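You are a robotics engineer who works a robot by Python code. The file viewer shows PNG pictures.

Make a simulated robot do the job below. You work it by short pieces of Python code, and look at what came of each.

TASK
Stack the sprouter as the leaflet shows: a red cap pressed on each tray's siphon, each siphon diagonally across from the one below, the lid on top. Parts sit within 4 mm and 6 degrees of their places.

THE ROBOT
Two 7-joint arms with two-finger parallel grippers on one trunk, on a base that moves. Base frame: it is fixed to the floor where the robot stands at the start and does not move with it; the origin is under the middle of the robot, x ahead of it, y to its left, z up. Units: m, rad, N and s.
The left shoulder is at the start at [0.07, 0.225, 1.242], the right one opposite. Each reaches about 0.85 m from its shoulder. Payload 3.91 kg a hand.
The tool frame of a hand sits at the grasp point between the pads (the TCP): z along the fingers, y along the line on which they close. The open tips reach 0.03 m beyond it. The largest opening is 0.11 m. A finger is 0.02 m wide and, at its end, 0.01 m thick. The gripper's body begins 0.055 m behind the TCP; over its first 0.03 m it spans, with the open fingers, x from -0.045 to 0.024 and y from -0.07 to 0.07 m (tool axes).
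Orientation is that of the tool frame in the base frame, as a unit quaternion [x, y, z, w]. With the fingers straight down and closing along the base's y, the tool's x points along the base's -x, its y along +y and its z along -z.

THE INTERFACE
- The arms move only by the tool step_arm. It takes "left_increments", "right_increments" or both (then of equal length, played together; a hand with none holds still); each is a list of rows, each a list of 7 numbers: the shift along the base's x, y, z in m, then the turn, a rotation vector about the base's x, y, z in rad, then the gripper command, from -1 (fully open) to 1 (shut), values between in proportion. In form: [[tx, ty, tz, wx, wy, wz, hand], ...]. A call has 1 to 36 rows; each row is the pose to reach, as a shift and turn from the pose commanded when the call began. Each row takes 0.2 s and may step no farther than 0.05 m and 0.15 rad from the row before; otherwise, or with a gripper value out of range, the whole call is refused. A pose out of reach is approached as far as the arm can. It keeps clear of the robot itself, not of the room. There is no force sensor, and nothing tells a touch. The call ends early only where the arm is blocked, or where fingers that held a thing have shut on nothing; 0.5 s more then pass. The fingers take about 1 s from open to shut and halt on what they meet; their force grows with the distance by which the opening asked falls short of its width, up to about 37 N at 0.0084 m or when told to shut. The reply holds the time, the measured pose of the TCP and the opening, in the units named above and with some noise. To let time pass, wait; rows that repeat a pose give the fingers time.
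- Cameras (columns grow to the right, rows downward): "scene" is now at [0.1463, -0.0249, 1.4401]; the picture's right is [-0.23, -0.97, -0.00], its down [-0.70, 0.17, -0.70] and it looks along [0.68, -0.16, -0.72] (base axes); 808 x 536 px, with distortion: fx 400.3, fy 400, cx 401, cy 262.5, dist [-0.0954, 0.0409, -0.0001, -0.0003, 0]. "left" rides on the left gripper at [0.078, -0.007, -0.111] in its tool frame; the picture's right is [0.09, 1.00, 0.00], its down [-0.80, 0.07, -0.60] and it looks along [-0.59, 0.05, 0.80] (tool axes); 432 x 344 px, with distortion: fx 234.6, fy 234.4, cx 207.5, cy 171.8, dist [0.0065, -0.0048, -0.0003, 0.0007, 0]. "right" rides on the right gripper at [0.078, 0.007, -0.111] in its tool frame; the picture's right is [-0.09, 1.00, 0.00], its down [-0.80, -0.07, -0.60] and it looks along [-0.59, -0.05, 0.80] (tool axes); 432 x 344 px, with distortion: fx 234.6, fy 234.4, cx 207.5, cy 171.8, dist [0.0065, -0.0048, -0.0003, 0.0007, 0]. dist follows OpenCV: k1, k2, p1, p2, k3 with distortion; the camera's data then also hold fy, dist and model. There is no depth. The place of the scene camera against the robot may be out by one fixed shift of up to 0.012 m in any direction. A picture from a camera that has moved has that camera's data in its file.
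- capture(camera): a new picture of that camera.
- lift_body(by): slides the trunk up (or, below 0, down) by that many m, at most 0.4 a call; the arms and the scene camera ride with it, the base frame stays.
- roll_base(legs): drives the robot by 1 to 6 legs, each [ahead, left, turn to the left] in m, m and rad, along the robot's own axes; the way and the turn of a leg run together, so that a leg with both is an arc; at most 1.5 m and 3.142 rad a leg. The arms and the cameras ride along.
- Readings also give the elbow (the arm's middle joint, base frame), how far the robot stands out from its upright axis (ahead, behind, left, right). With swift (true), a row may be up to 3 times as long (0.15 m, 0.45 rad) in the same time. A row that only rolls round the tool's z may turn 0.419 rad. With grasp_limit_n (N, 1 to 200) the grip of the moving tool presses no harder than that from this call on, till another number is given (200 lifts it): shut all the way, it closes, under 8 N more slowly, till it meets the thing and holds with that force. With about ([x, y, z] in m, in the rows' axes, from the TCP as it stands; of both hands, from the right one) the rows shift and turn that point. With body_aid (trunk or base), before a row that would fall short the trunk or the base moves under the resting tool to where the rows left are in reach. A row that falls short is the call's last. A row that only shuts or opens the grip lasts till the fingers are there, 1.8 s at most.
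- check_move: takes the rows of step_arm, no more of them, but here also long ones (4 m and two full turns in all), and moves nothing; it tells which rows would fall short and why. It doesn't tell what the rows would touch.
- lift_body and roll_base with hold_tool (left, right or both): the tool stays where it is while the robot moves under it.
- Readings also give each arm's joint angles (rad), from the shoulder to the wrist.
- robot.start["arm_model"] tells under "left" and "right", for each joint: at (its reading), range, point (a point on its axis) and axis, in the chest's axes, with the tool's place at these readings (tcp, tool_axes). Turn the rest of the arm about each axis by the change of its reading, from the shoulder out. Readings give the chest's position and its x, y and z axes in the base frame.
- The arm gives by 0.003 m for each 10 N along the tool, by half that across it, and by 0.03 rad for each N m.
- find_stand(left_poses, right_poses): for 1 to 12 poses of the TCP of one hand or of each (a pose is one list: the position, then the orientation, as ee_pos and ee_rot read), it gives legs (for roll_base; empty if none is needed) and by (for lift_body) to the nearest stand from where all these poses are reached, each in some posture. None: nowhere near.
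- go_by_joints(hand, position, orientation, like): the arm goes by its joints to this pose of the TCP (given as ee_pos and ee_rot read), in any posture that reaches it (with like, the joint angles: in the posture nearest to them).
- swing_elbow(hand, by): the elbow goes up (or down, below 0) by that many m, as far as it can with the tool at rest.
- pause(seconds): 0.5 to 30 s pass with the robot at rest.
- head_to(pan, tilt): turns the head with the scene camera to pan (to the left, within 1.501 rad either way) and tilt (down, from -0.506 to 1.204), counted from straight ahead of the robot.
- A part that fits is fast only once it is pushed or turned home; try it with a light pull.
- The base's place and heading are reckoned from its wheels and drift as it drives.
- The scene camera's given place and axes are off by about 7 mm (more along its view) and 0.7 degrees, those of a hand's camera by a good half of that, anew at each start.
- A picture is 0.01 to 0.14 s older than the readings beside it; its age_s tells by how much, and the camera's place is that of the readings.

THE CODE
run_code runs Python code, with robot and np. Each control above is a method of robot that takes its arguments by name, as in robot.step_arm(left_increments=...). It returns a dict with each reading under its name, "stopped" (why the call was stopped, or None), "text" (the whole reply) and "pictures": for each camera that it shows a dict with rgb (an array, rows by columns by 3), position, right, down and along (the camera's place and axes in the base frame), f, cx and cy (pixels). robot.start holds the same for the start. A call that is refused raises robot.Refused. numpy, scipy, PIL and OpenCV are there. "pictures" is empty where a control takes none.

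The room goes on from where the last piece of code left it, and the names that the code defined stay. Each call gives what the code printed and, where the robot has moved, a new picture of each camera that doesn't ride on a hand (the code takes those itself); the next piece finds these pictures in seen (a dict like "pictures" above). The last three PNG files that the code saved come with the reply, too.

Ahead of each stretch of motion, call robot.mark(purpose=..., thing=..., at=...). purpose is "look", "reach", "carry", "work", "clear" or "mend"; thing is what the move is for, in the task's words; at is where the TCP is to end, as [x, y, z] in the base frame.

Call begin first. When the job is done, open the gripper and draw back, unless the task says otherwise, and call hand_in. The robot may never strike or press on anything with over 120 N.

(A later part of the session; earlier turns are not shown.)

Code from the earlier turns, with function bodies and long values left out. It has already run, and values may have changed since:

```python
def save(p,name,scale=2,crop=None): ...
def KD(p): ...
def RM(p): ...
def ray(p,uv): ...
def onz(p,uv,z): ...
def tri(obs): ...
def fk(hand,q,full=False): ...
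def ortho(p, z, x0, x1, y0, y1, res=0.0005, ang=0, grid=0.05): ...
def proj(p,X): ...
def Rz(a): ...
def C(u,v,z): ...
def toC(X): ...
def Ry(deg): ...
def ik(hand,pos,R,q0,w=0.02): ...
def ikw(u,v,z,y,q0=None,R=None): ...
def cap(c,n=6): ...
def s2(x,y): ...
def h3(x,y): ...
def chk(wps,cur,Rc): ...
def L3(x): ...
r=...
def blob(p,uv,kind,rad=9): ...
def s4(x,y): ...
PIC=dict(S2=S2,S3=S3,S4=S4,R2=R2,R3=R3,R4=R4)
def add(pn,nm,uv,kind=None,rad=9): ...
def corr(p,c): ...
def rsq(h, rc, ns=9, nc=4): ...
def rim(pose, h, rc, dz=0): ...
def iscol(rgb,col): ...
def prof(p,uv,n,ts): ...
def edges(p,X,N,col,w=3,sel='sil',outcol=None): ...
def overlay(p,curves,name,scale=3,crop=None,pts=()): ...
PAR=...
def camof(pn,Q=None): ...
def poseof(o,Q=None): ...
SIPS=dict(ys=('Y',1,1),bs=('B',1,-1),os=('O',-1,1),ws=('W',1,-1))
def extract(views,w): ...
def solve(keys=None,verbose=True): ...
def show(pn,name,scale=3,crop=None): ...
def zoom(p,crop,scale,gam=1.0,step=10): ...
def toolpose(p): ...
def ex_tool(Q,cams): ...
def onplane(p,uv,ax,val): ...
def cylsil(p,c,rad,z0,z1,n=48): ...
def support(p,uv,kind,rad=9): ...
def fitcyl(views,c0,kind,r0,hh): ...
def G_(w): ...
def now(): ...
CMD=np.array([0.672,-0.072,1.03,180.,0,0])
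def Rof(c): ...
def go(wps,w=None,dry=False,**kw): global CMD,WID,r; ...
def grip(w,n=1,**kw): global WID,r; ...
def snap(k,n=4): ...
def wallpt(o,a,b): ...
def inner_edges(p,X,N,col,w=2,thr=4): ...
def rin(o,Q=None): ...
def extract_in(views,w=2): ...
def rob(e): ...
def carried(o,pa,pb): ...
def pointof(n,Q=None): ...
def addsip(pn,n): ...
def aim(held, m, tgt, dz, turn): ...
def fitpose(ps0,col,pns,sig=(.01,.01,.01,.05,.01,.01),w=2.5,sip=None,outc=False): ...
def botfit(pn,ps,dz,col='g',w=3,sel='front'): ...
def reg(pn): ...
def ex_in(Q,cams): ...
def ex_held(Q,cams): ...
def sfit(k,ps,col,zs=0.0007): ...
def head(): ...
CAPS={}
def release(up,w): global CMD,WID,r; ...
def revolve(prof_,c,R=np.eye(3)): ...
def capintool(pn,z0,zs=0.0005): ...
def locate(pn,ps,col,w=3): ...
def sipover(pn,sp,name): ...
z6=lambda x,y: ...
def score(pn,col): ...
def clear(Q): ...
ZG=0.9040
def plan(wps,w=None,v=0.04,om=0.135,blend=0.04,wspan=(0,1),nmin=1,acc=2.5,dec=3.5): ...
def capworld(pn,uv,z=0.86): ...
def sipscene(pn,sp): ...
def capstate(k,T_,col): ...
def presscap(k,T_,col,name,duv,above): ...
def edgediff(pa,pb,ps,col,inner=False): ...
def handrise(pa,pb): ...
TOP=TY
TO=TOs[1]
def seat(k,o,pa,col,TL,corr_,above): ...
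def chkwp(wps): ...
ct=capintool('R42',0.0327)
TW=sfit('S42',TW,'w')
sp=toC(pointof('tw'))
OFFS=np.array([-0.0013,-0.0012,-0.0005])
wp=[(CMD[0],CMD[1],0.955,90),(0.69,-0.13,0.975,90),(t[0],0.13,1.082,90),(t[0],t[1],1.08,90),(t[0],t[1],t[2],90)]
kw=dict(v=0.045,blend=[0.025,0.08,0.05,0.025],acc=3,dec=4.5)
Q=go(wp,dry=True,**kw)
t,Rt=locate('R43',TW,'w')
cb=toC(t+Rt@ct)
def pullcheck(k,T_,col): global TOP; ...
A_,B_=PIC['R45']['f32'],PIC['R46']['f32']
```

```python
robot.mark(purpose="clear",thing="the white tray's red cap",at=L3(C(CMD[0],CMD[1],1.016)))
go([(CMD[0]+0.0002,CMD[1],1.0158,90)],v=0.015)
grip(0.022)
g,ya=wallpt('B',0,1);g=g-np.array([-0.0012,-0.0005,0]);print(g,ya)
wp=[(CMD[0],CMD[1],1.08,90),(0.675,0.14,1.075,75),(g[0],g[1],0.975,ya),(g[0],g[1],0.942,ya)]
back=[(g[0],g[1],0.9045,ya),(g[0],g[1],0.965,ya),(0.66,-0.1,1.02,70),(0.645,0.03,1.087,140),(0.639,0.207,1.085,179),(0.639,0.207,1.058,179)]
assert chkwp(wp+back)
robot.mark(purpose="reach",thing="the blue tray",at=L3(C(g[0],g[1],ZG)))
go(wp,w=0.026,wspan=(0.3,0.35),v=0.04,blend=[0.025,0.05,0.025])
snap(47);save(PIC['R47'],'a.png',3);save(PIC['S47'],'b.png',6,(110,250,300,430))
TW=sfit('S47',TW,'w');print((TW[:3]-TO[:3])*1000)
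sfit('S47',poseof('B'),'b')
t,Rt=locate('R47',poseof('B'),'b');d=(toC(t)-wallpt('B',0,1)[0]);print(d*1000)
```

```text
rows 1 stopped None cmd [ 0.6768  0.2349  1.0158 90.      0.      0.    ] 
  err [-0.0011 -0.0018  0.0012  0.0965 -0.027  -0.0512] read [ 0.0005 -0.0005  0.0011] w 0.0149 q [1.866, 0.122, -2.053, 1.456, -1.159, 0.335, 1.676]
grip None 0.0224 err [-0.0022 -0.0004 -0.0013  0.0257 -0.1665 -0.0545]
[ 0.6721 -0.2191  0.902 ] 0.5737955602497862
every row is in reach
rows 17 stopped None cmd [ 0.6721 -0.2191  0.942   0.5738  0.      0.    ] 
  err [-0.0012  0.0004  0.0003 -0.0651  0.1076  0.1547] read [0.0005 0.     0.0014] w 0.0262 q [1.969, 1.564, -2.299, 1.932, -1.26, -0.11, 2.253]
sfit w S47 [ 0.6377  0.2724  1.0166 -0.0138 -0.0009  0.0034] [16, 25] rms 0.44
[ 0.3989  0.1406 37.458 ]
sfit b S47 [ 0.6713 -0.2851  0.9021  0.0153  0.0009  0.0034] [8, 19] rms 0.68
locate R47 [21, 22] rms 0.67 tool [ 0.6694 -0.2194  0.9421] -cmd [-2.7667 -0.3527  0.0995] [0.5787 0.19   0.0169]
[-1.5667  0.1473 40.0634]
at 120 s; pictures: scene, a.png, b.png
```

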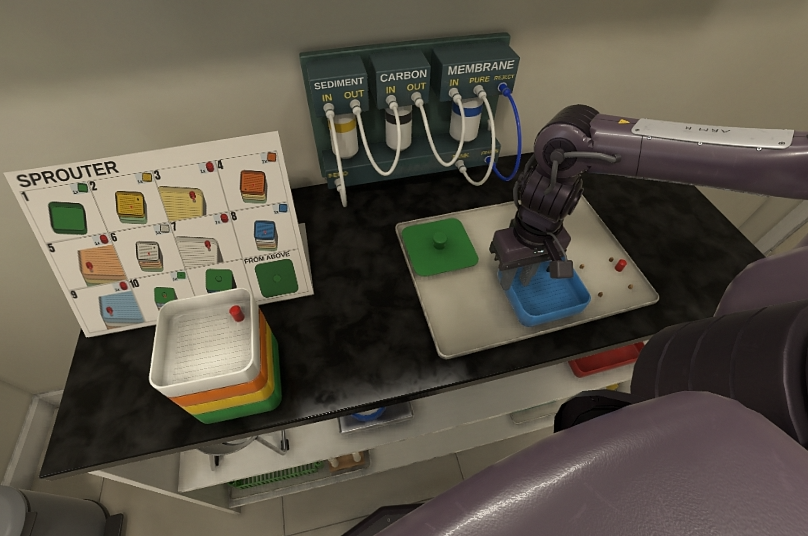

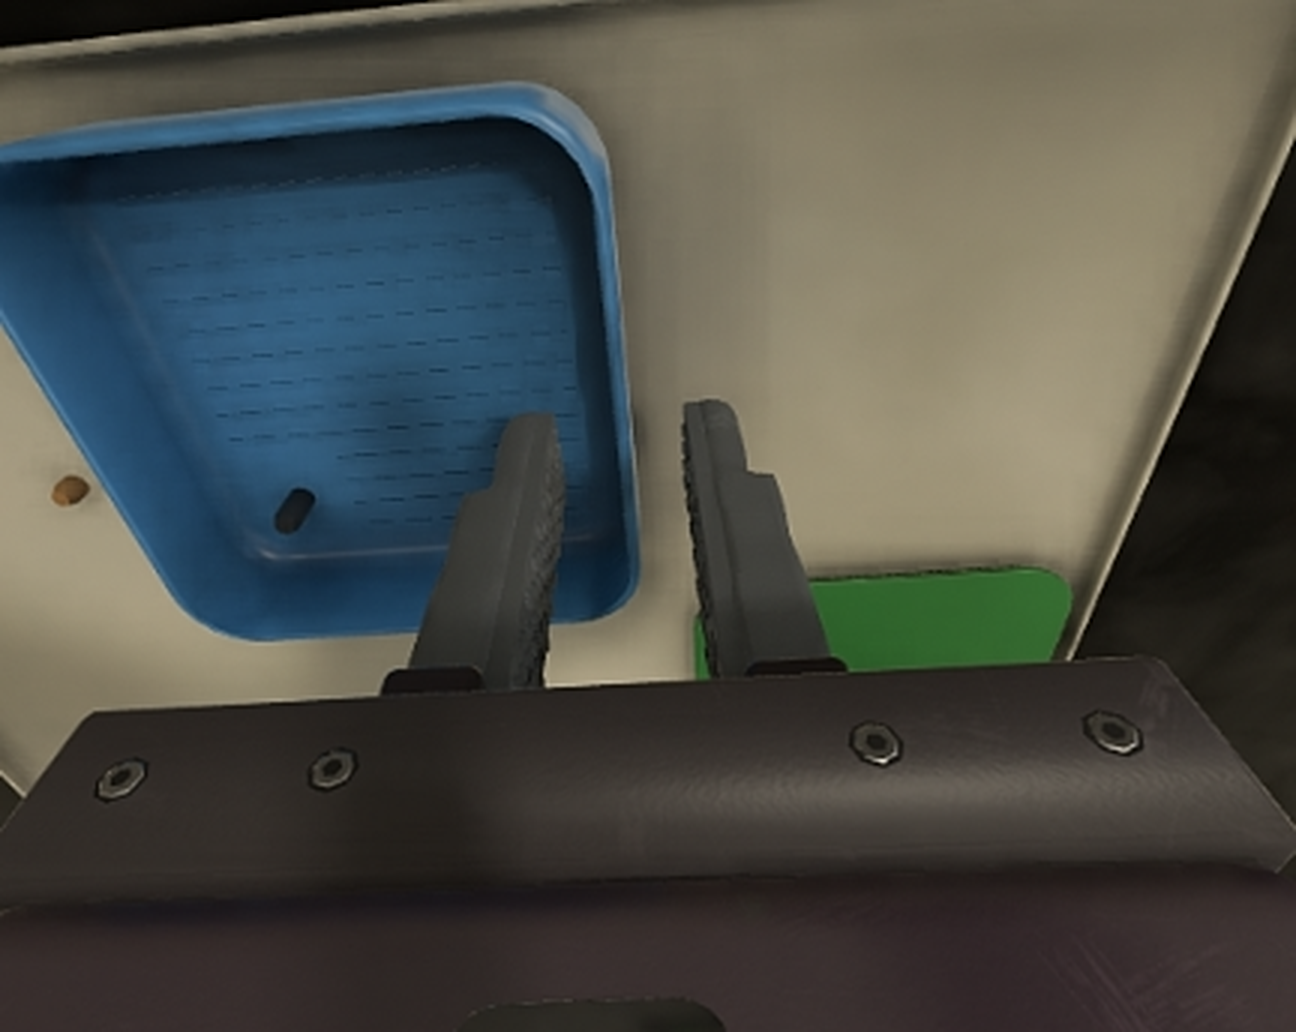

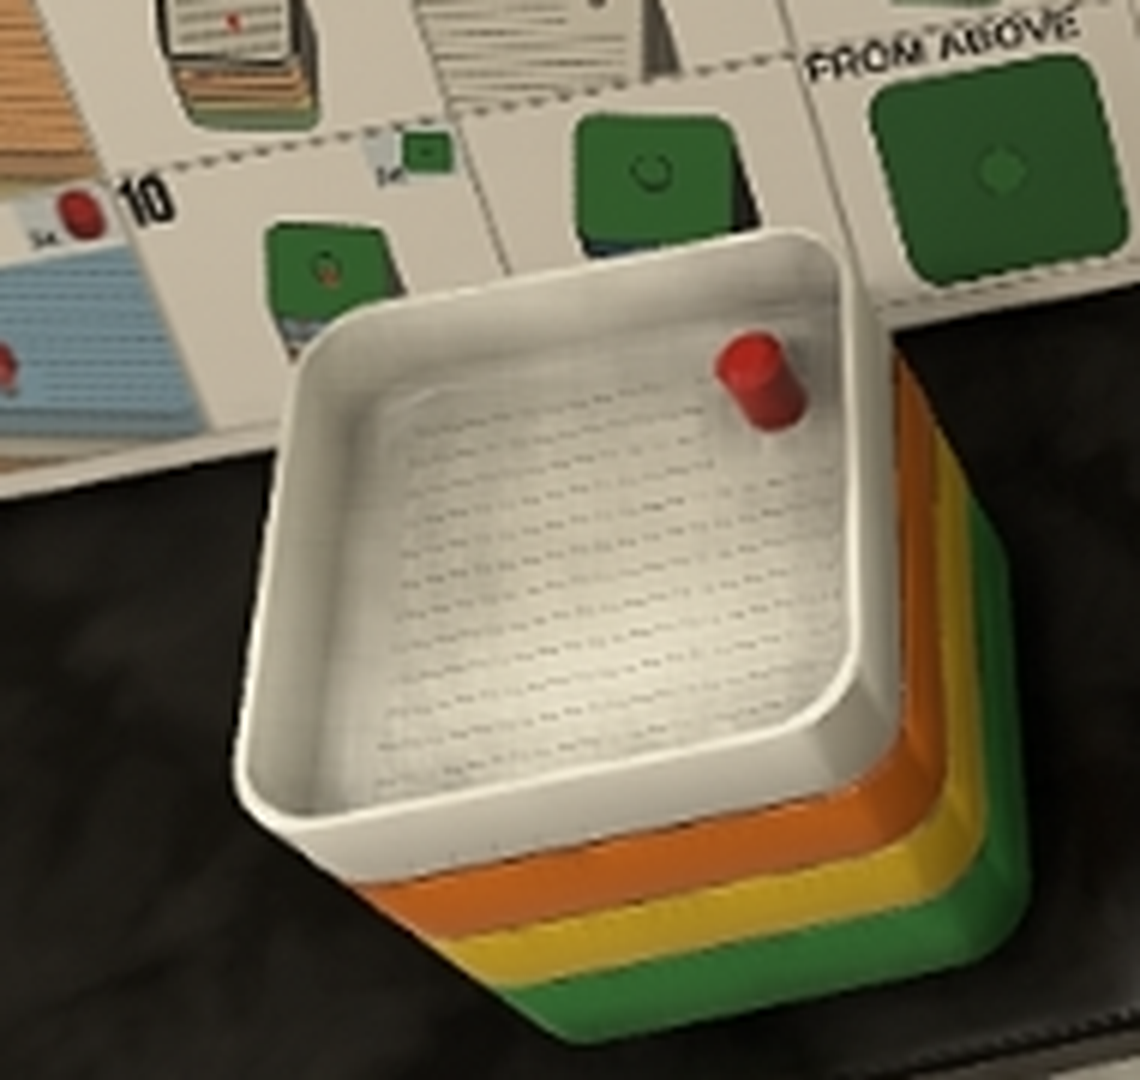

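```python
go([(CMD[0]+0.0012,CMD[1],0.9040,CMD[3])],v=0.025)
snap(48)
t,Rt=locate('R48',poseof('B'),'b');d=(toC(t)-wallpt('B',0,1)[0]);print(d*1000);assert np.abs(d[:2]).max()<0.003
grip(0.0);assert 0.001<r['right_gripper_width']<0.004
snap(49)
TW=sfit('S49',TW,'w')
PAR['B49']=fitpose(poseof('B'),'b',['R49'],sig=(.003,.003,.0005,.01,.003,.003))
m=now();hb=PAR['B49'];dy=TW[3]+np.pi-hb[3]
T=np.r_[TW[:3]+[0,0,0.047]+Rz(dy)@(m[:3]-hb[:3]),m[3]+np.degrees(dy)];print(T);T-=[-0.0012,0.0003,-0.0003,0.15]
u0,v0,z0,y0=CMD[:4]
wp=[(u0,v0,0.955,y0),(0.655,-0.11,1.02,70),(0.645,0.02,1.087,135),(T[0],T[1],1.085,T[3]),T]
kw=dict(v=0.04,om=0.14,blend=[0.02,0.08,0.08,0.02],acc=3,dec=4.5)
Q=go(wp,dry=True,**kw)
rel=(rim(hb,.067,.02,-0.043)[0]-C(*m[:3]))@Rof(CMD)
for q in Q[::2]:
    X=toC(C(*q[:3])+rel@Rof(q).T);print(q[:4],'umax %.3f vmax %.3f z %.3f'%(X[:,0].max(),X[:,1].max(),X[:,2].min()))
    assert X[:,0].max()<0.84 and (X[:,1].max()<0.18 or X[:,2].min()>1.019)
robot.mark(purpose="carry",thing="the blue tray",at=L3(C(T[0],T[1],T[2]-0.009)))
go(wp,**kw)
snap(50);save(PIC['R50'],'a.png',3)
hp=carried('B49','R49','R50');print(hp,(hp[:3]-TW[:3])*1000)
h=sfit('S50',hp,'b');print((h[:3]-TW[:3])*1000,np.degrees(h[3]-TW[3]));h0=head()
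overlay(camof('S50'),[rim(h,*PAR['shape'])[0],rim(TW,*PAR['shape'])[0]],'b.png',6,(100,240,300,430))
```

```text
rows 4 stopped None cmd [ 0.6733 -0.2191  0.904   0.5738  0.      0.    ] 
  err [-0.0005  0.0014  0.0007 -0.027   0.1936  0.0773] read [0.0011 0.0004 0.0004] w 0.0262 q [1.868, 1.501, -2.332, 1.88, -1.117, -0.113, 2.25]
locate R48 [5, 13] rms 0.54 tool [ 0.6719 -0.2186  0.9043] -cmd [-1.4792  0.4518  0.2792] [0.6286 0.2132 0.0893]
[0.9208 0.9518 2.2431]
grip None 0.0021 err [-0.0007  0.0014  0.0003 -0.0088  0.1473  0.1388]
sfit w S49 [ 0.6375  0.2723  1.0168 -0.0153 -0.0018  0.0032] [16, 25] rms 0.42
fit b ['R49'] [ 0.6725 -0.2841  0.9018  0.0037  0.0011  0.0013] +- [0.0002 0.0003 0.0004 0.006  0.0028 0.0028] [4, 4] rms 0.68
[  0.6362   0.2059   1.0663 179.4784]
27 every row is in reach
[ 0.6733 -0.2191  0.917   0.5738] umax 0.740 vmax -0.218 z 0.871
[ 0.6714 -0.2077  0.9617  7.7784] umax 0.752 vmax -0.201 z 0.916
[ 0.6673 -0.1831  0.9764 23.4488] umax 0.774 vmax -0.163 z 0.931
[ 0.6632 -0.1585  0.9911 39.1192] umax 0.790 vmax -0.124 z 0.945
[ 0.659  -0.1339  1.0058 54.7895] umax 0.798 vmax -0.087 z 0.960
[ 0.6553 -0.1075  1.0208 70.4599] umax 0.798 vmax -0.050 z 0.975
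[ 0.6525 -0.0777  1.0366 86.1303] umax 0.789 vmax -0.013 z 0.991
[  0.6501  -0.0464   1.0528 101.8007] umax 0.791 vmax 0.042 z 1.007
[  0.6477  -0.0151   1.0689 117.4711] umax 0.790 vmax 0.098 z 1.023
[  0.6452   0.0232   1.0817 133.1415] umax 0.780 vmax 0.154 z 1.036
[  0.6426   0.078    1.0863 148.8119] umax 0.762 vmax 0.219 z 1.041
[  0.6399   0.1434   1.0857 164.4823] umax 0.736 vmax 0.285 z 1.040
[  0.6378   0.1945   1.0848 176.6704] umax 0.712 vmax 0.330 z 1.039
[  0.6374   0.2056   1.0666 179.3284] umax 0.707 vmax 0.340 z 1.021
rows 27 stopped None cmd [  0.6374   0.2056   1.0666 179.3284   0.       0.    ] 
  err [-0.0007 -0.0005 -0.0004 -0.0635 -0.0847 -0.1692] read [0.0009 0.0001 0.0001] w 0.0021 q [2.033, 0.229, -2.025, 1.726, -1.164, 0.387, 0.26]
[ 0.6382  0.2714  1.0637  3.1226  0.0001 -0.0019] [ 0.7195 -0.8358 46.9837]
sfit b S50 [ 0.6386  0.2709  1.0635  3.121  -0.0088  0.0048] [15, 19] rms 0.82
[ 1.1345 -1.35   46.7328] 179.69220697589952
at 129 s; pictures: scene, a.png, b.png
```

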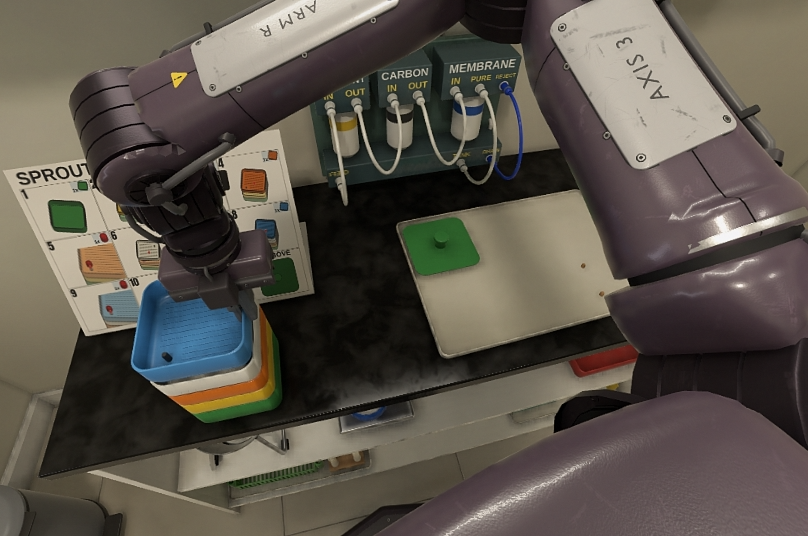

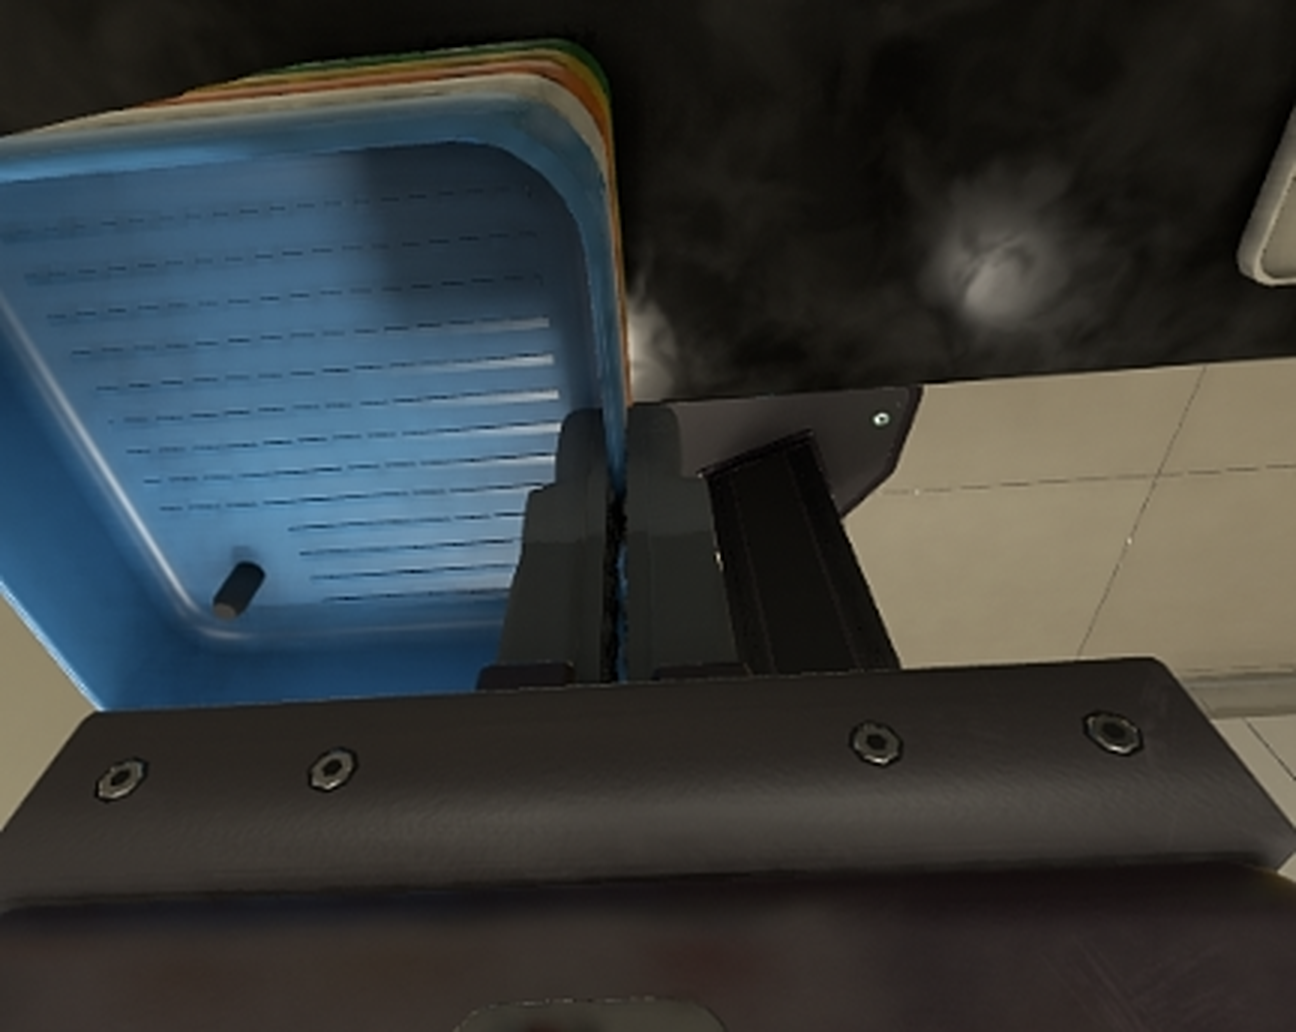

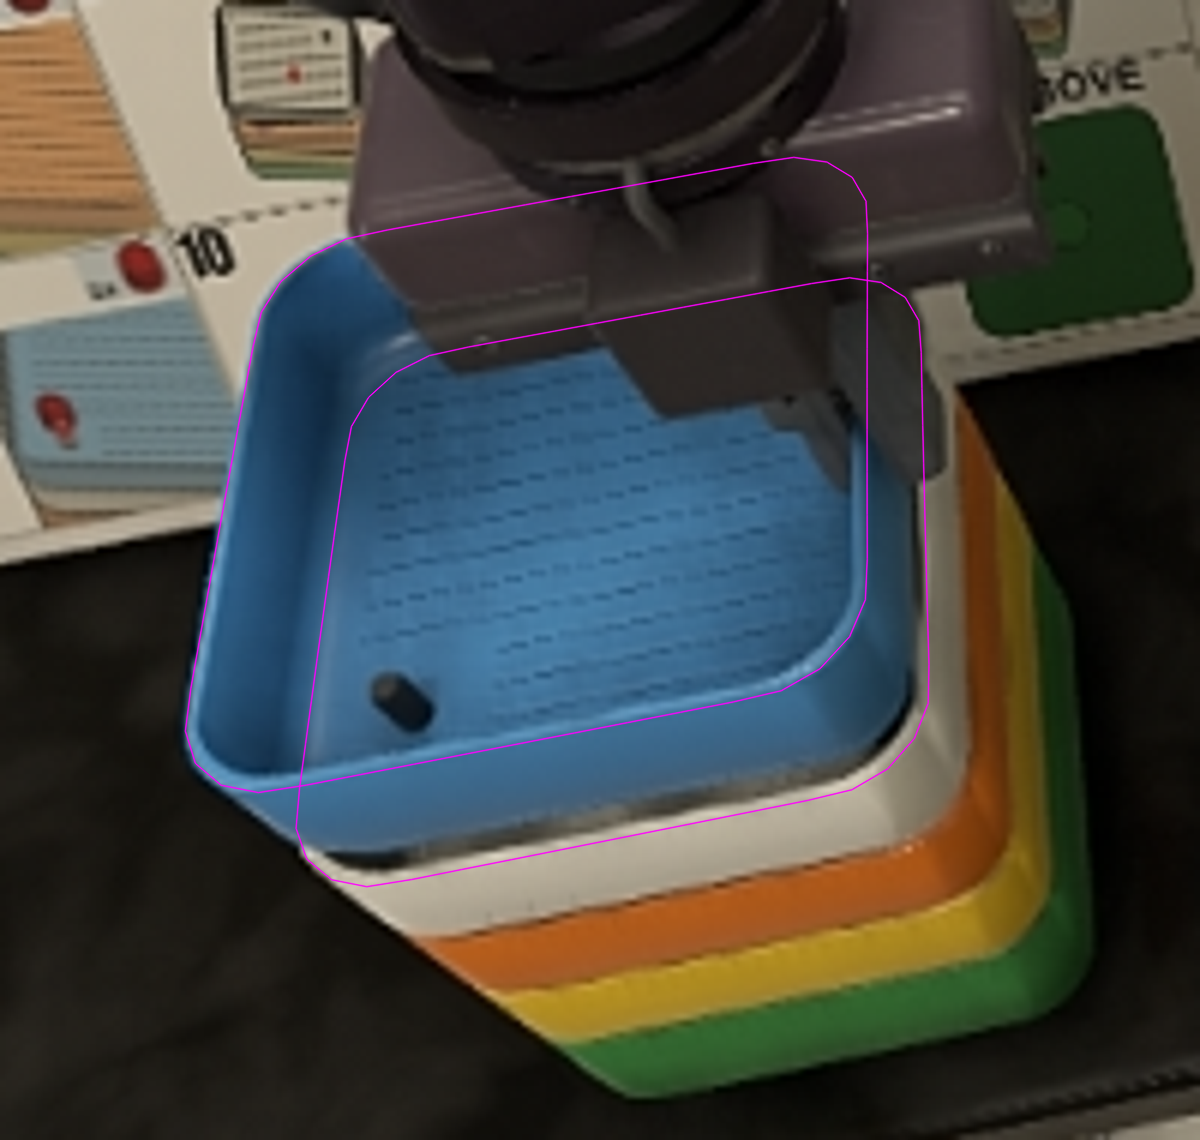

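```python
h=seat(51,'B49','R49','b',TW,[-0.0009,0.0012,0,0.25],0.0468)
```

```text
rows 4 stopped None cmd [  0.6365   0.2068   1.0598 179.5784   0.       0.    ] 
  err [-0.0014  0.0008 -0.0017 -0.2346 -0.1207 -0.1856] read [ 0.0014  0.0003 -0.0001] w 0.0021 q [2.019, 0.222, -2.028, 1.723, -1.157, 0.375, 0.265]
sfit b S51 [ 0.6377  0.273   1.0557  3.1213 -0.0056  0.0057] [15, 19] rms 0.93
[ 0.1869  0.7082 38.9469] 38.81510796521437 179.71141207817763 head [-0.0811 -0.1158  0.1   ]
rows 3 stopped None cmd [  0.6365   0.2068   1.0543 179.5784   0.       0.    ] 
  err [-0.0016  0.0002  0.0028 -0.3678  0.0762 -0.2757] read [0.0009 0.0008 0.0035] w 0.0021 q [2.012, 0.222, -2.032, 1.719, -1.152, 0.367, 0.262]
sfit b S52 [ 0.6376  0.2724  1.0548  3.1224 -0.0018  0.0039] [14, 19] rms 0.71
[ 0.0982  0.1154 38.0773] 179.7748722899156 head [-0.8516 -0.3532  0.3   ]
at 131 s; pictures: scene, b.png, a.png
```

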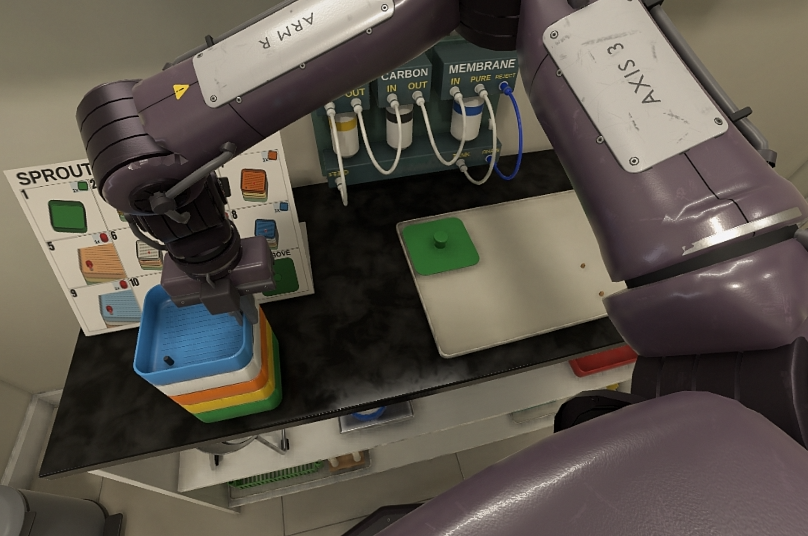

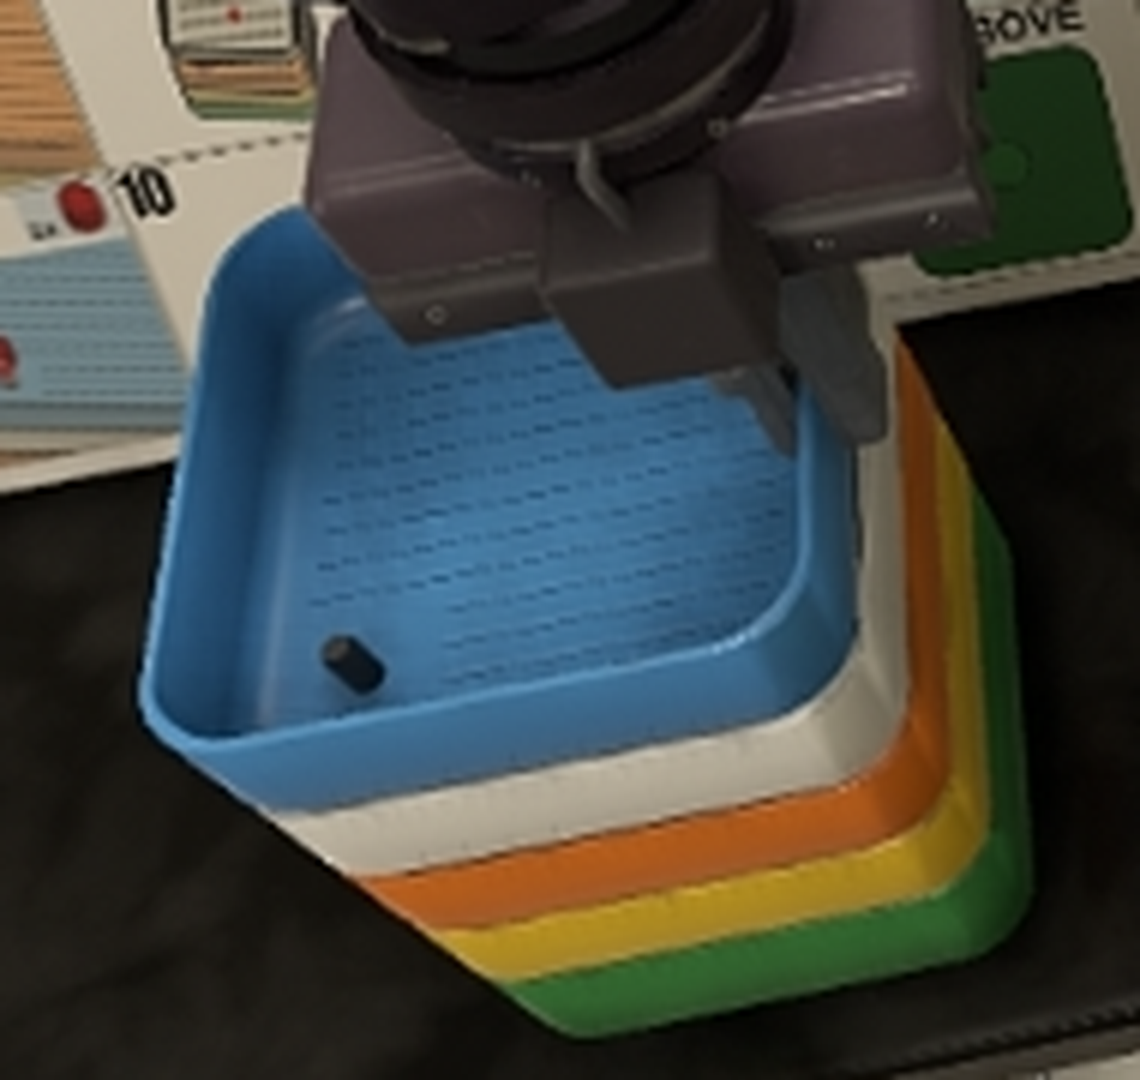

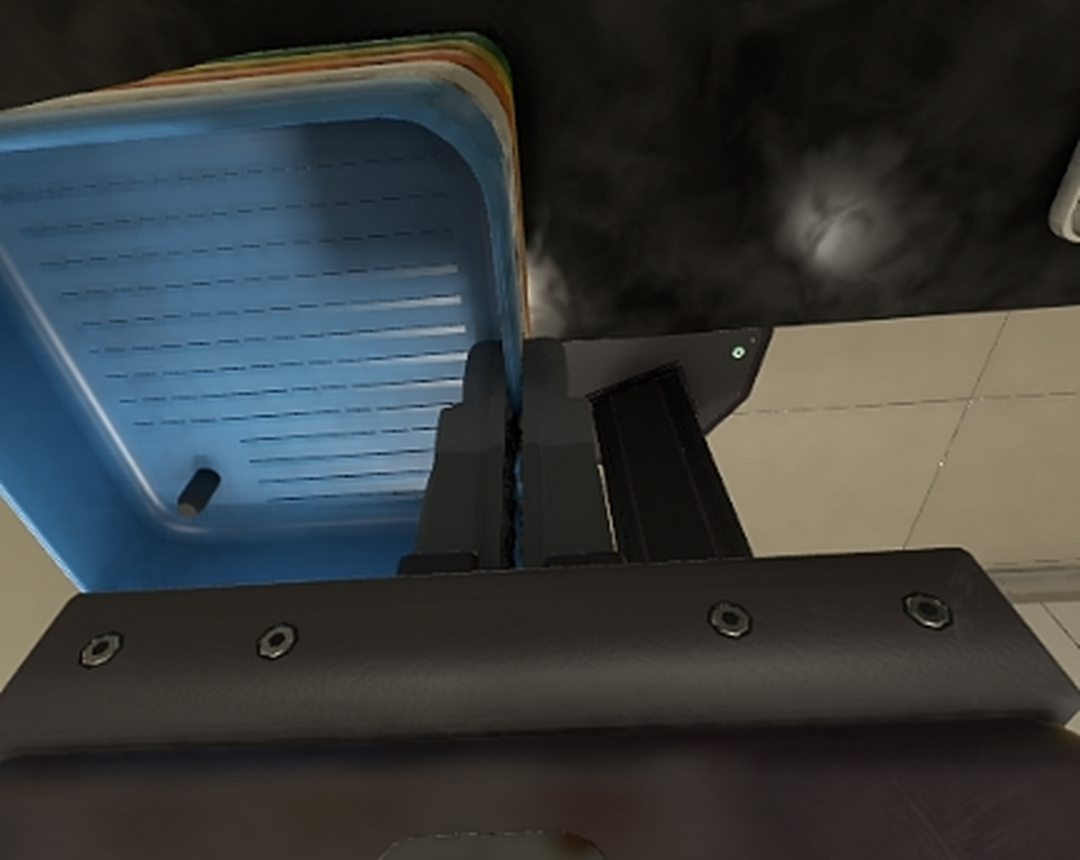

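```python
robot.mark(purpose="clear",thing="the blue tray",at=L3(C(CMD[0],CMD[1],CMD[2]+0.003)))
release(0.003,0.03)
assert r['right_gripper_width']>0.015
c=CAPS['c2']+[0.0005,0.0003,0]
wp=[(CMD[0],CMD[1],1.112,CMD[3]),(0.645,0.14,1.105,180),(0.69,-0.13,0.975,180),(c[0],c[1],0.945,180),(c[0],c[1],0.922,180)]
back=[(c[0],c[1],0.8925,180),(c[0],c[1],0.935,180),(0.69,-0.13,0.975,135),(0.62,0.13,1.12,95),(0.601,0.312,1.118,90),(0.601,0.312,1.05,90)]
assert chkwp(wp+back)
kw=dict(v=0.045,blend=[0.022,0.04,0.08,0.02],acc=3)
Q=go(wp,dry=True,**kw);print(Q[:4,:3]-CMD[:3]);cl=clear(Q);assert cl['cam']>0.05
robot.mark(purpose="reach",thing="a red cap",at=L3(C(c[0],c[1],0.8925)))
go(wp,**kw)
snap(53);save(PIC['R53'],'a.png',3);save(PIC['S53'],'b.png',6,(110,250,300,430))
TB=sfit('S53',h,'b');print((TB[:3]-TW[:3])*1000)
ct=capintool('R53',now()[2]-0.8597)
```

```text
release None 0.03
every row is in reach
20 every row is in reach
[[ 0.      0.      0.0146]
 [ 0.0002 -0.0019  0.0437]
 [ 0.0054 -0.0418  0.0501]
 [ 0.0115 -0.0837  0.0387]]
{'cam': np.float64(0.118), 'body': np.float64(0.158), 'axis': np.float64(0.195)}
rows 20 stopped None cmd [  0.6846  -0.4753   0.922  180.       0.       0.    ] 
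  err [-0.001   0.0015  0.0001 -0.1903  0.0989  0.0688] read [ 0.0002  0.0002 -0.0005] w 0.03 q [1.677, 1.696, -2.066, 1.216, -1.197, 0.122, -1.677]
sfit b S53 [ 0.6369  0.2724  1.0547  3.1311 -0.0047  0.0067] [27, 25] rms 0.59
[-0.5806  0.1608 37.9372]
cap in tool [ 0.3883 -1.4693 62.2358] 0.19
at 136 s; pictures: scene, a.png, b.png
```

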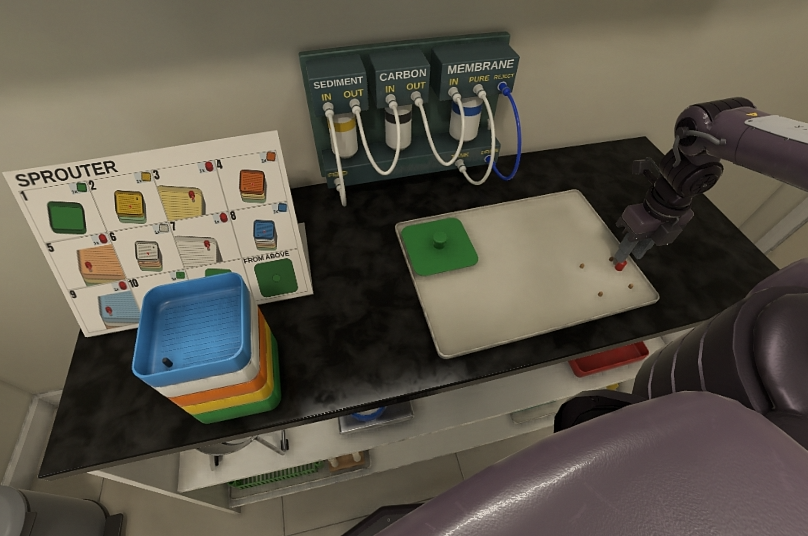

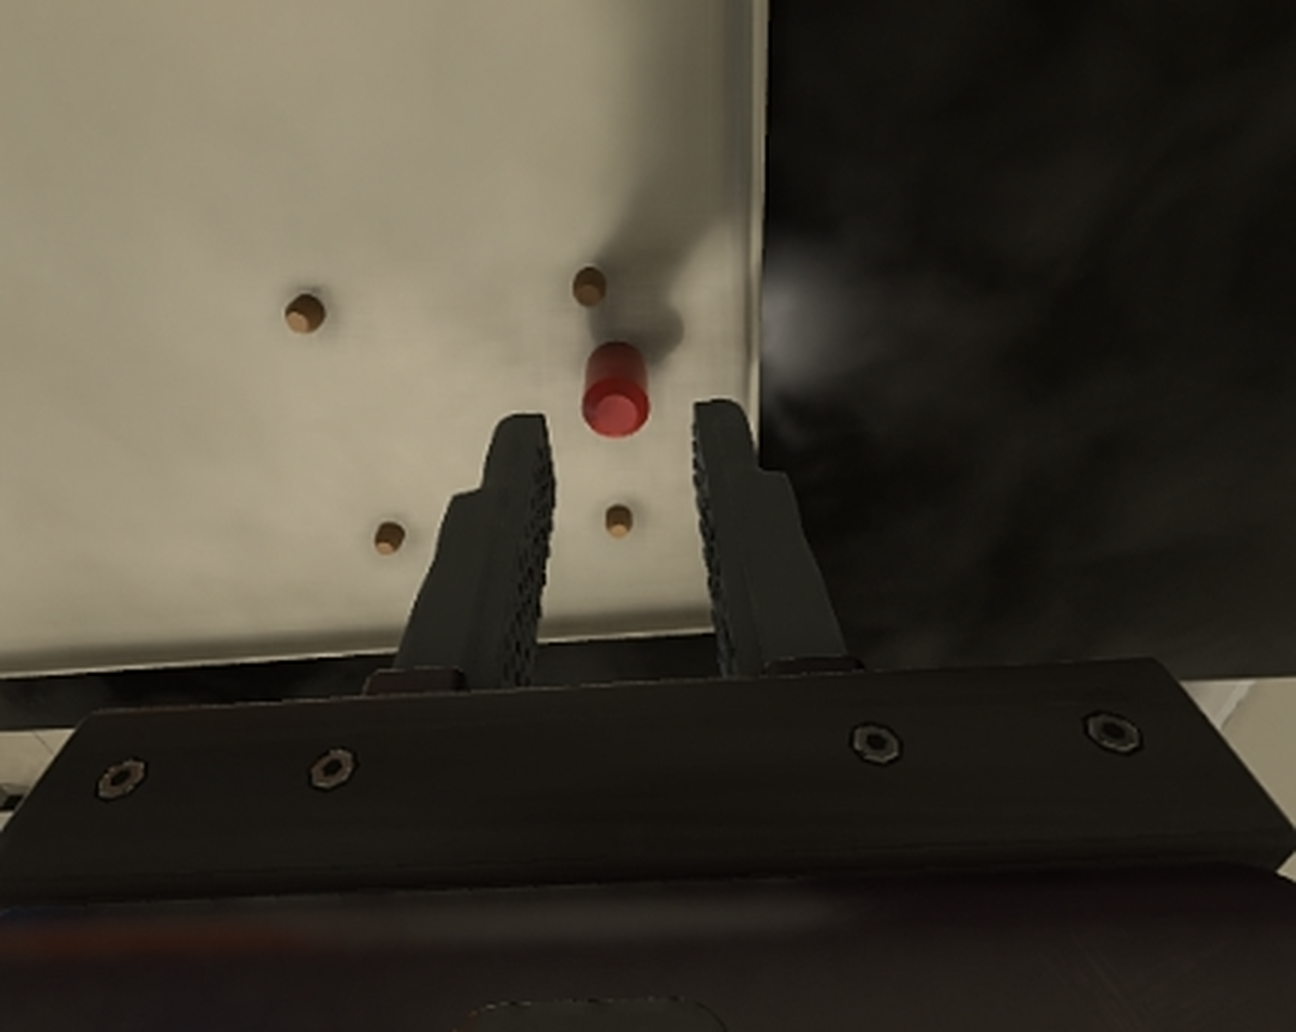

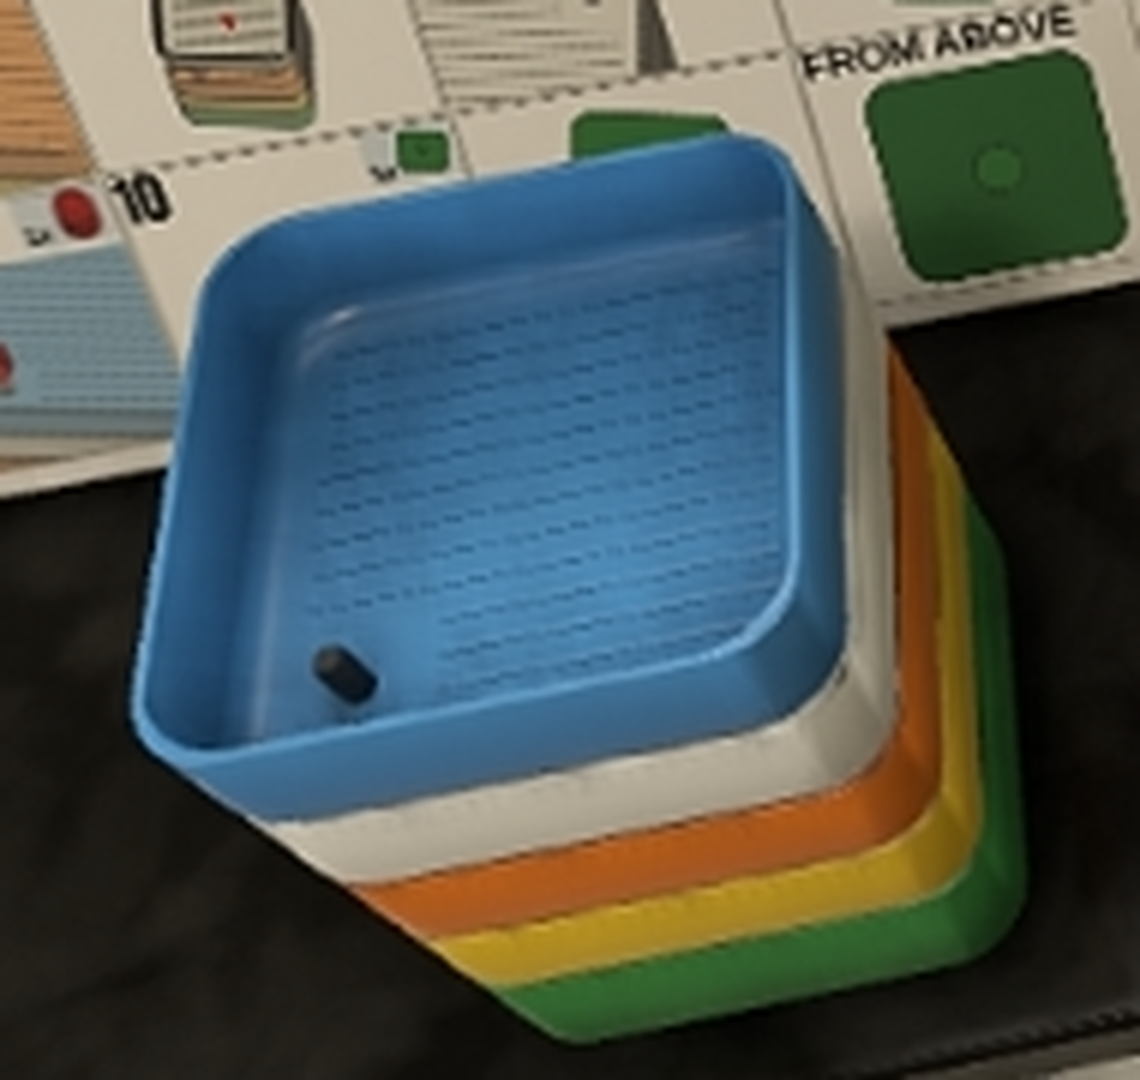

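```python
go([(CMD[0]+ct[0],CMD[1]-ct[1]-0.0002,0.8925,180)],v=0.025)
snap(54);ct=capintool('R54',0.0328);assert np.abs(ct[:2]).max()<0.003
grip(0.0);assert 0.012<r['right_gripper_width']<0.017
snap(55);ct=capintool('R55',0.0328)
TB=sfit('S55',TB,'b');TB[4:]*=0.3
PAR['TB']=TB;SIPS['tb']=('TB',1,-1);sp=toC(pointof('tb'));print('siphon mid',sp);sipscene('S55',sp)
OFFS=np.array([-0.0016,-0.0011,-0.0005])
robot.mark(purpose="carry",thing="the red cap for the blue tray",at=L3(C(sp[0],sp[1],sp[2]+0.007+0.0328)))
t=np.array([sp[0]+ct[1],sp[1]+ct[0],sp[2]+0.007+0.007+ct[2]])-OFFS
wp=[(CMD[0],CMD[1],0.935,180),(0.69,-0.13,0.975,135),(t[0]+0.02,0.13,1.12,95),(t[0],t[1],1.118,90),(t[0],t[1],t[2],90)]
kw=dict(v=0.045,blend=[0.02,0.08,0.05,0.025],acc=3,dec=4.5)
Q=go(wp,dry=True,**kw);print(Q[:3,:3]-CMD[:3],Q[-7:,:3])
go(wp,**kw)
snap(56);capintool('R56',0.0328);save(PIC['R56'],'b.png',3)
t,Rt=locate('R56',TB,'b');cb=toC(t+Rt@ct);print('cap bottom - siphon mid',(cb-sp)*1000);sipover('R56',sp,'a.png');h0=head()
```

```text
rows 3 stopped None cmd [  0.685   -0.474    0.8925 180.       0.       0.    ] 
  err [-0.0003  0.0005  0.0004 -0.2016  0.0924  0.0701] read [-0.0002  0.0009  0.0008] w 0.03 q [1.614, 1.642, -2.149, 1.194, -1.065, 0.188, -1.623]
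cap in tool [-0.6988  0.4902 32.9459] 0.91
grip None 0.0146 err [-0.0005 -0.0007  0.0004 -0.2028  0.0808  0.1435]
cap in tool [-0.9441 -0.2299 32.4216] 2.88
sfit b S55 [ 0.6369  0.2724  1.0549  3.1314 -0.0054  0.0073] [27, 25] rms 0.55
siphon mid [0.5991 0.3108 1.0283]
siphon seen - model [-0.3677 -0.3008  0.    ]
23 every row is in reach
[[0.     0.     0.0148]
 [0.0001 0.009  0.0414]
 [0.0008 0.0526 0.0486]] [[0.6177 0.1584 1.1185]
 [0.6125 0.2025 1.1192]
 [0.6076 0.2467 1.1187]
 [0.6032 0.286  1.1183]
 [0.6006 0.3098 1.1048]
 [0.6005 0.3109 1.0851]
 [0.6005 0.3109 1.0753]]
rows 23 stopped None cmd [ 0.6005  0.3109  1.0753 90.      0.      0.    ] 
  err [-0.0005 -0.0016 -0.0006  0.0006 -0.0277 -0.2117] read [ 0.0013 -0.0004 -0.0012] w 0.0146 q [2.014, -0.113, -1.981, 1.419, -1.178, 0.497, 1.883]
cap in tool [-0.9054 -0.1942 32.9098] 0.65
locate R56 [26, 0] rms 1.08 tool [0.5997 0.3095 1.0747] -cmd [-0.8064 -1.4116 -0.5134] [89.7573 -0.0502 -0.1837]
cap bottom - siphon mid [ 0.9016 -0.341  13.9867]
at 144 s; pictures: scene, b.png, a.png
```

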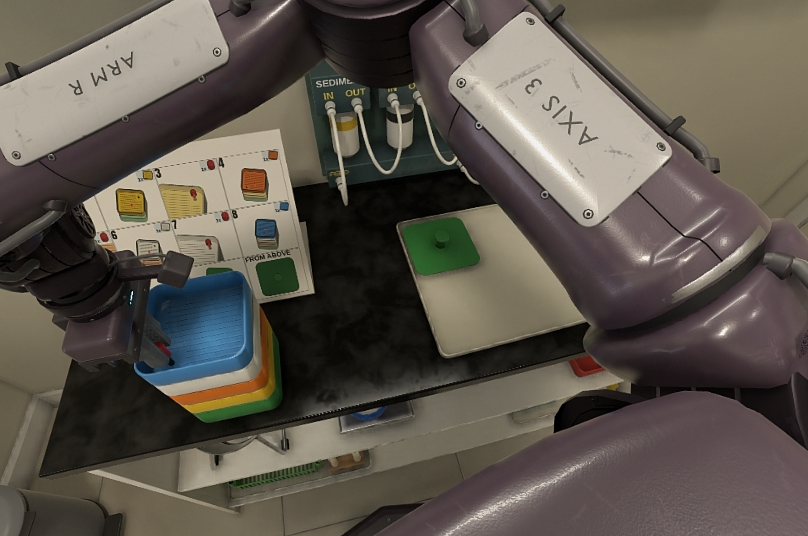

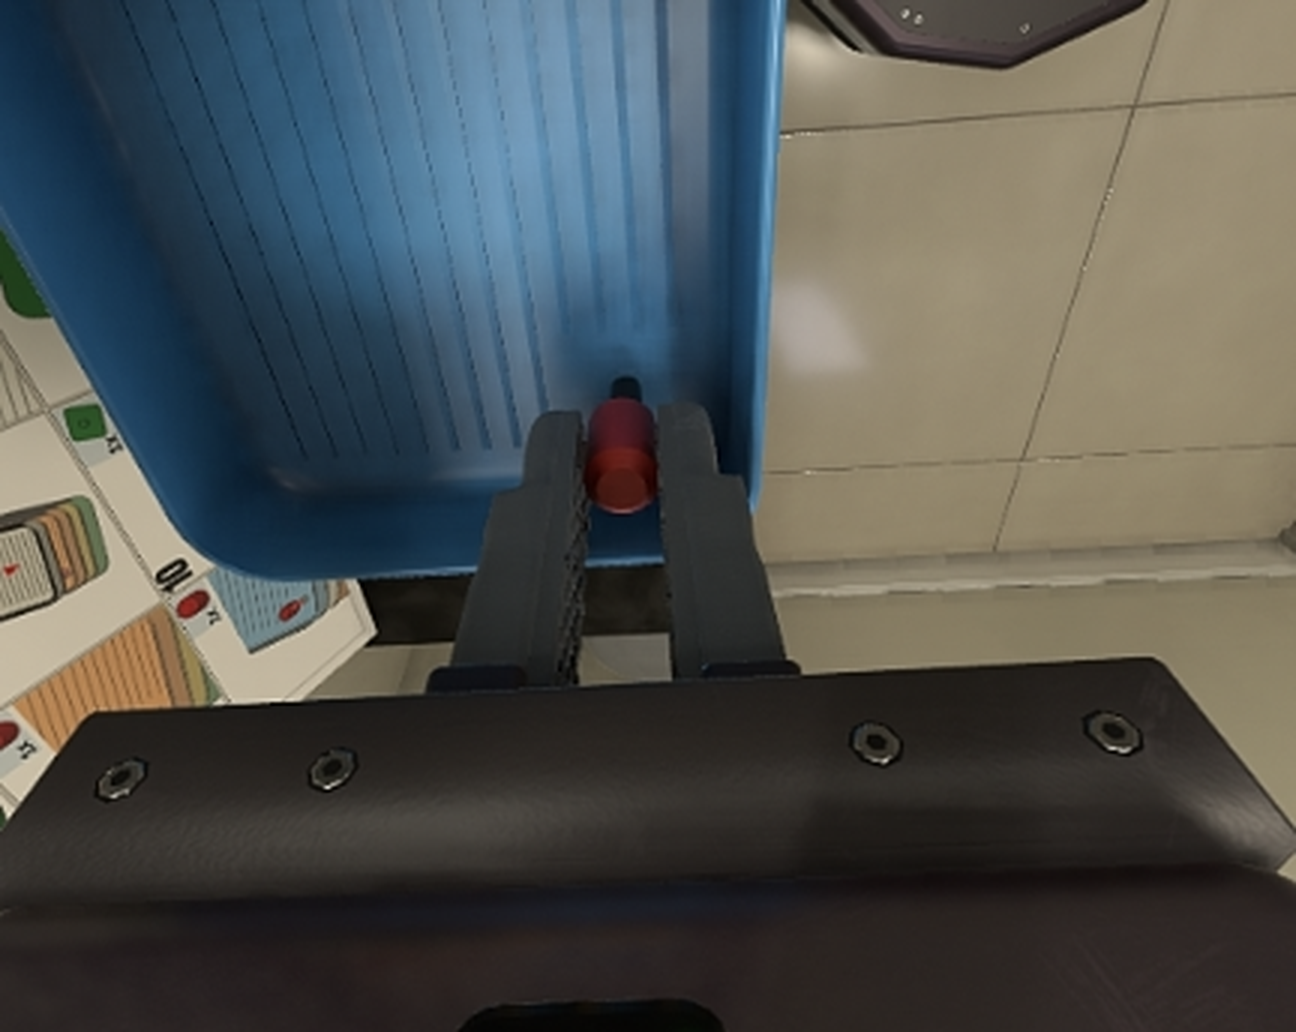

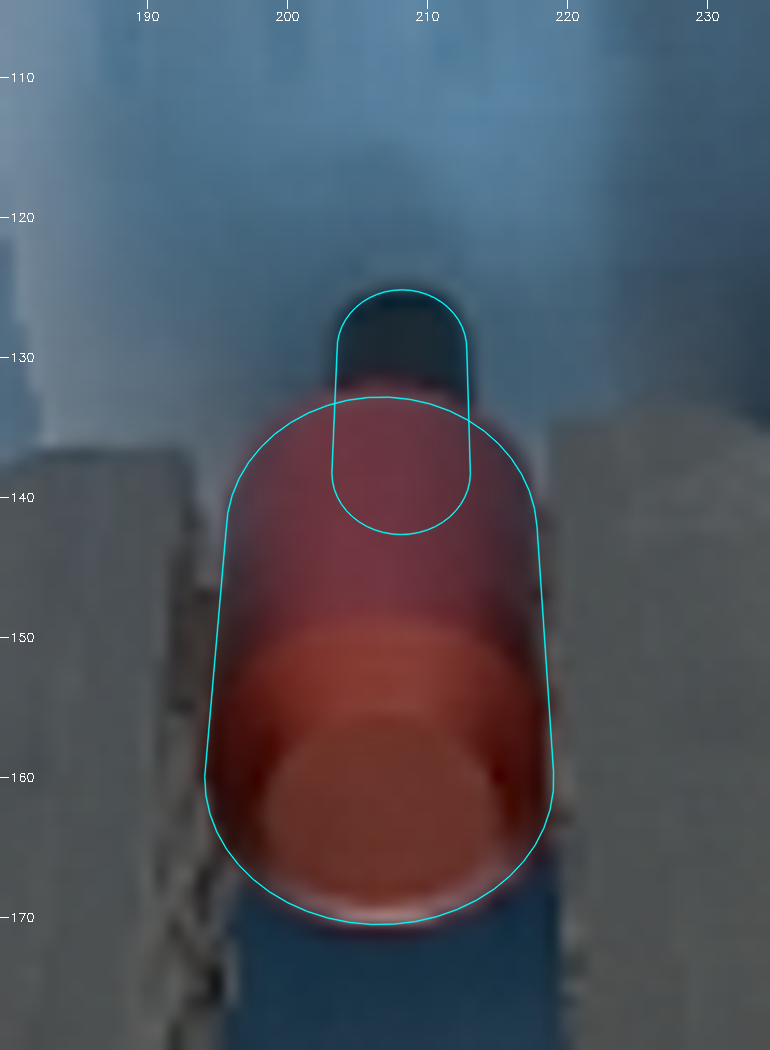

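```python
ct=capintool('R56',0.0328)
zc=presscap(57,TB,'b','blue',(-0.0008,0.0005),0.0128)
pullcheck(58,TB,'b')
```

```text
cap in tool [-0.9054 -0.1942 32.9098] 0.65
rows 4 stopped None cmd [ 0.5997  0.3114  1.0643 90.      0.      0.    ] 
  err [-0.0013  0.0004  0.0007 -0.0341 -0.125  -0.243 ] read [ 0.0002  0.0001 -0.0008] w 0.0146 q [1.993, -0.12, -1.988, 1.415, -1.169, 0.478, 1.89]
locate R57 [23, 0] rms 0.91 tool [0.5982 0.3105 1.064 ] -cmd [-1.5127 -0.9113 -0.2591] [89.9472 -0.1212 -0.2729]
  cap bottom - siphon mid [-0.5908  0.5802  2.7521] head [0.197  0.0347 0.    ]
rows 4 stopped None cmd [ 0.5997  0.3114  1.0478 90.      0.      0.    ] 
  err [-0.0009  0.0003  0.0061 -0.2135  0.093  -0.464 ] read [0.0019 0.0003 0.0054] w 0.0146 q [1.969, -0.126, -1.998, 1.408, -1.157, 0.456, 1.892]
locate R58 [23, 0] rms 1.06 tool [0.5988 0.3103 1.0538] -cmd [-0.8686 -1.1629  6.0185] [89.6394  0.0092 -0.4459]
  cap bottom - siphon mid [ 0.1575  0.4024 -7.467 ] head [-1.4658 -1.477   0.4   ]
rows 3 stopped None cmd [ 0.5997  0.3114  1.0578 90.      0.      0.    ] 
  err [-0.002  -0.0005  0.0001 -0.106  -0.0176 -0.1357] read [-0.001  -0.0009  0.    ] w 0.0146 q [1.976, -0.119, -1.99, 1.417, -1.166, 0.461, 1.892]
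sfit b S58 [0.6344 0.2723 1.0576 3.1399 0.0066 0.0088] [9, 25] rms 0.91
sfit b S59 [ 0.6356  0.2728  1.0575  3.1342 -0.0027  0.0057] [7, 25] rms 0.61
camera moved [0.2444 0.3479 3.5597] +- [0.6749 0.4392 0.2913] 10 48
R58 R59 0:0.0 1:0.0 2:0.1 3:0.1 4:0.2 5:0.5 6:0.1 7:0.3 32:0.2 33:0.0 34:0.1 35:-0.2 36:-0.2 37:-0.6 38:-0.1 39:-1.0 40:-0.2 41:1.6 42:-0.4 43:1.5 46:-0.1 47:0.0 51:-0.1
if loose 0:-0.9 1:-0.9 2:-0.9 3:-1.0 4:-1.0 5:-1.1 6:-1.2 7:-1.3 32:-3.9 33:-3.7 34:-3.6 35:-3.5 36:-3.4 37:-3.2 38:-2.9 39:-2.7 40:-2.7 41:-2.7 42:-2.7 43:-2.7 46:-2.8 47:-2.8 51:-1.4
R58 R59 
if loose
at 148 s; pictures: scene, a.png
```

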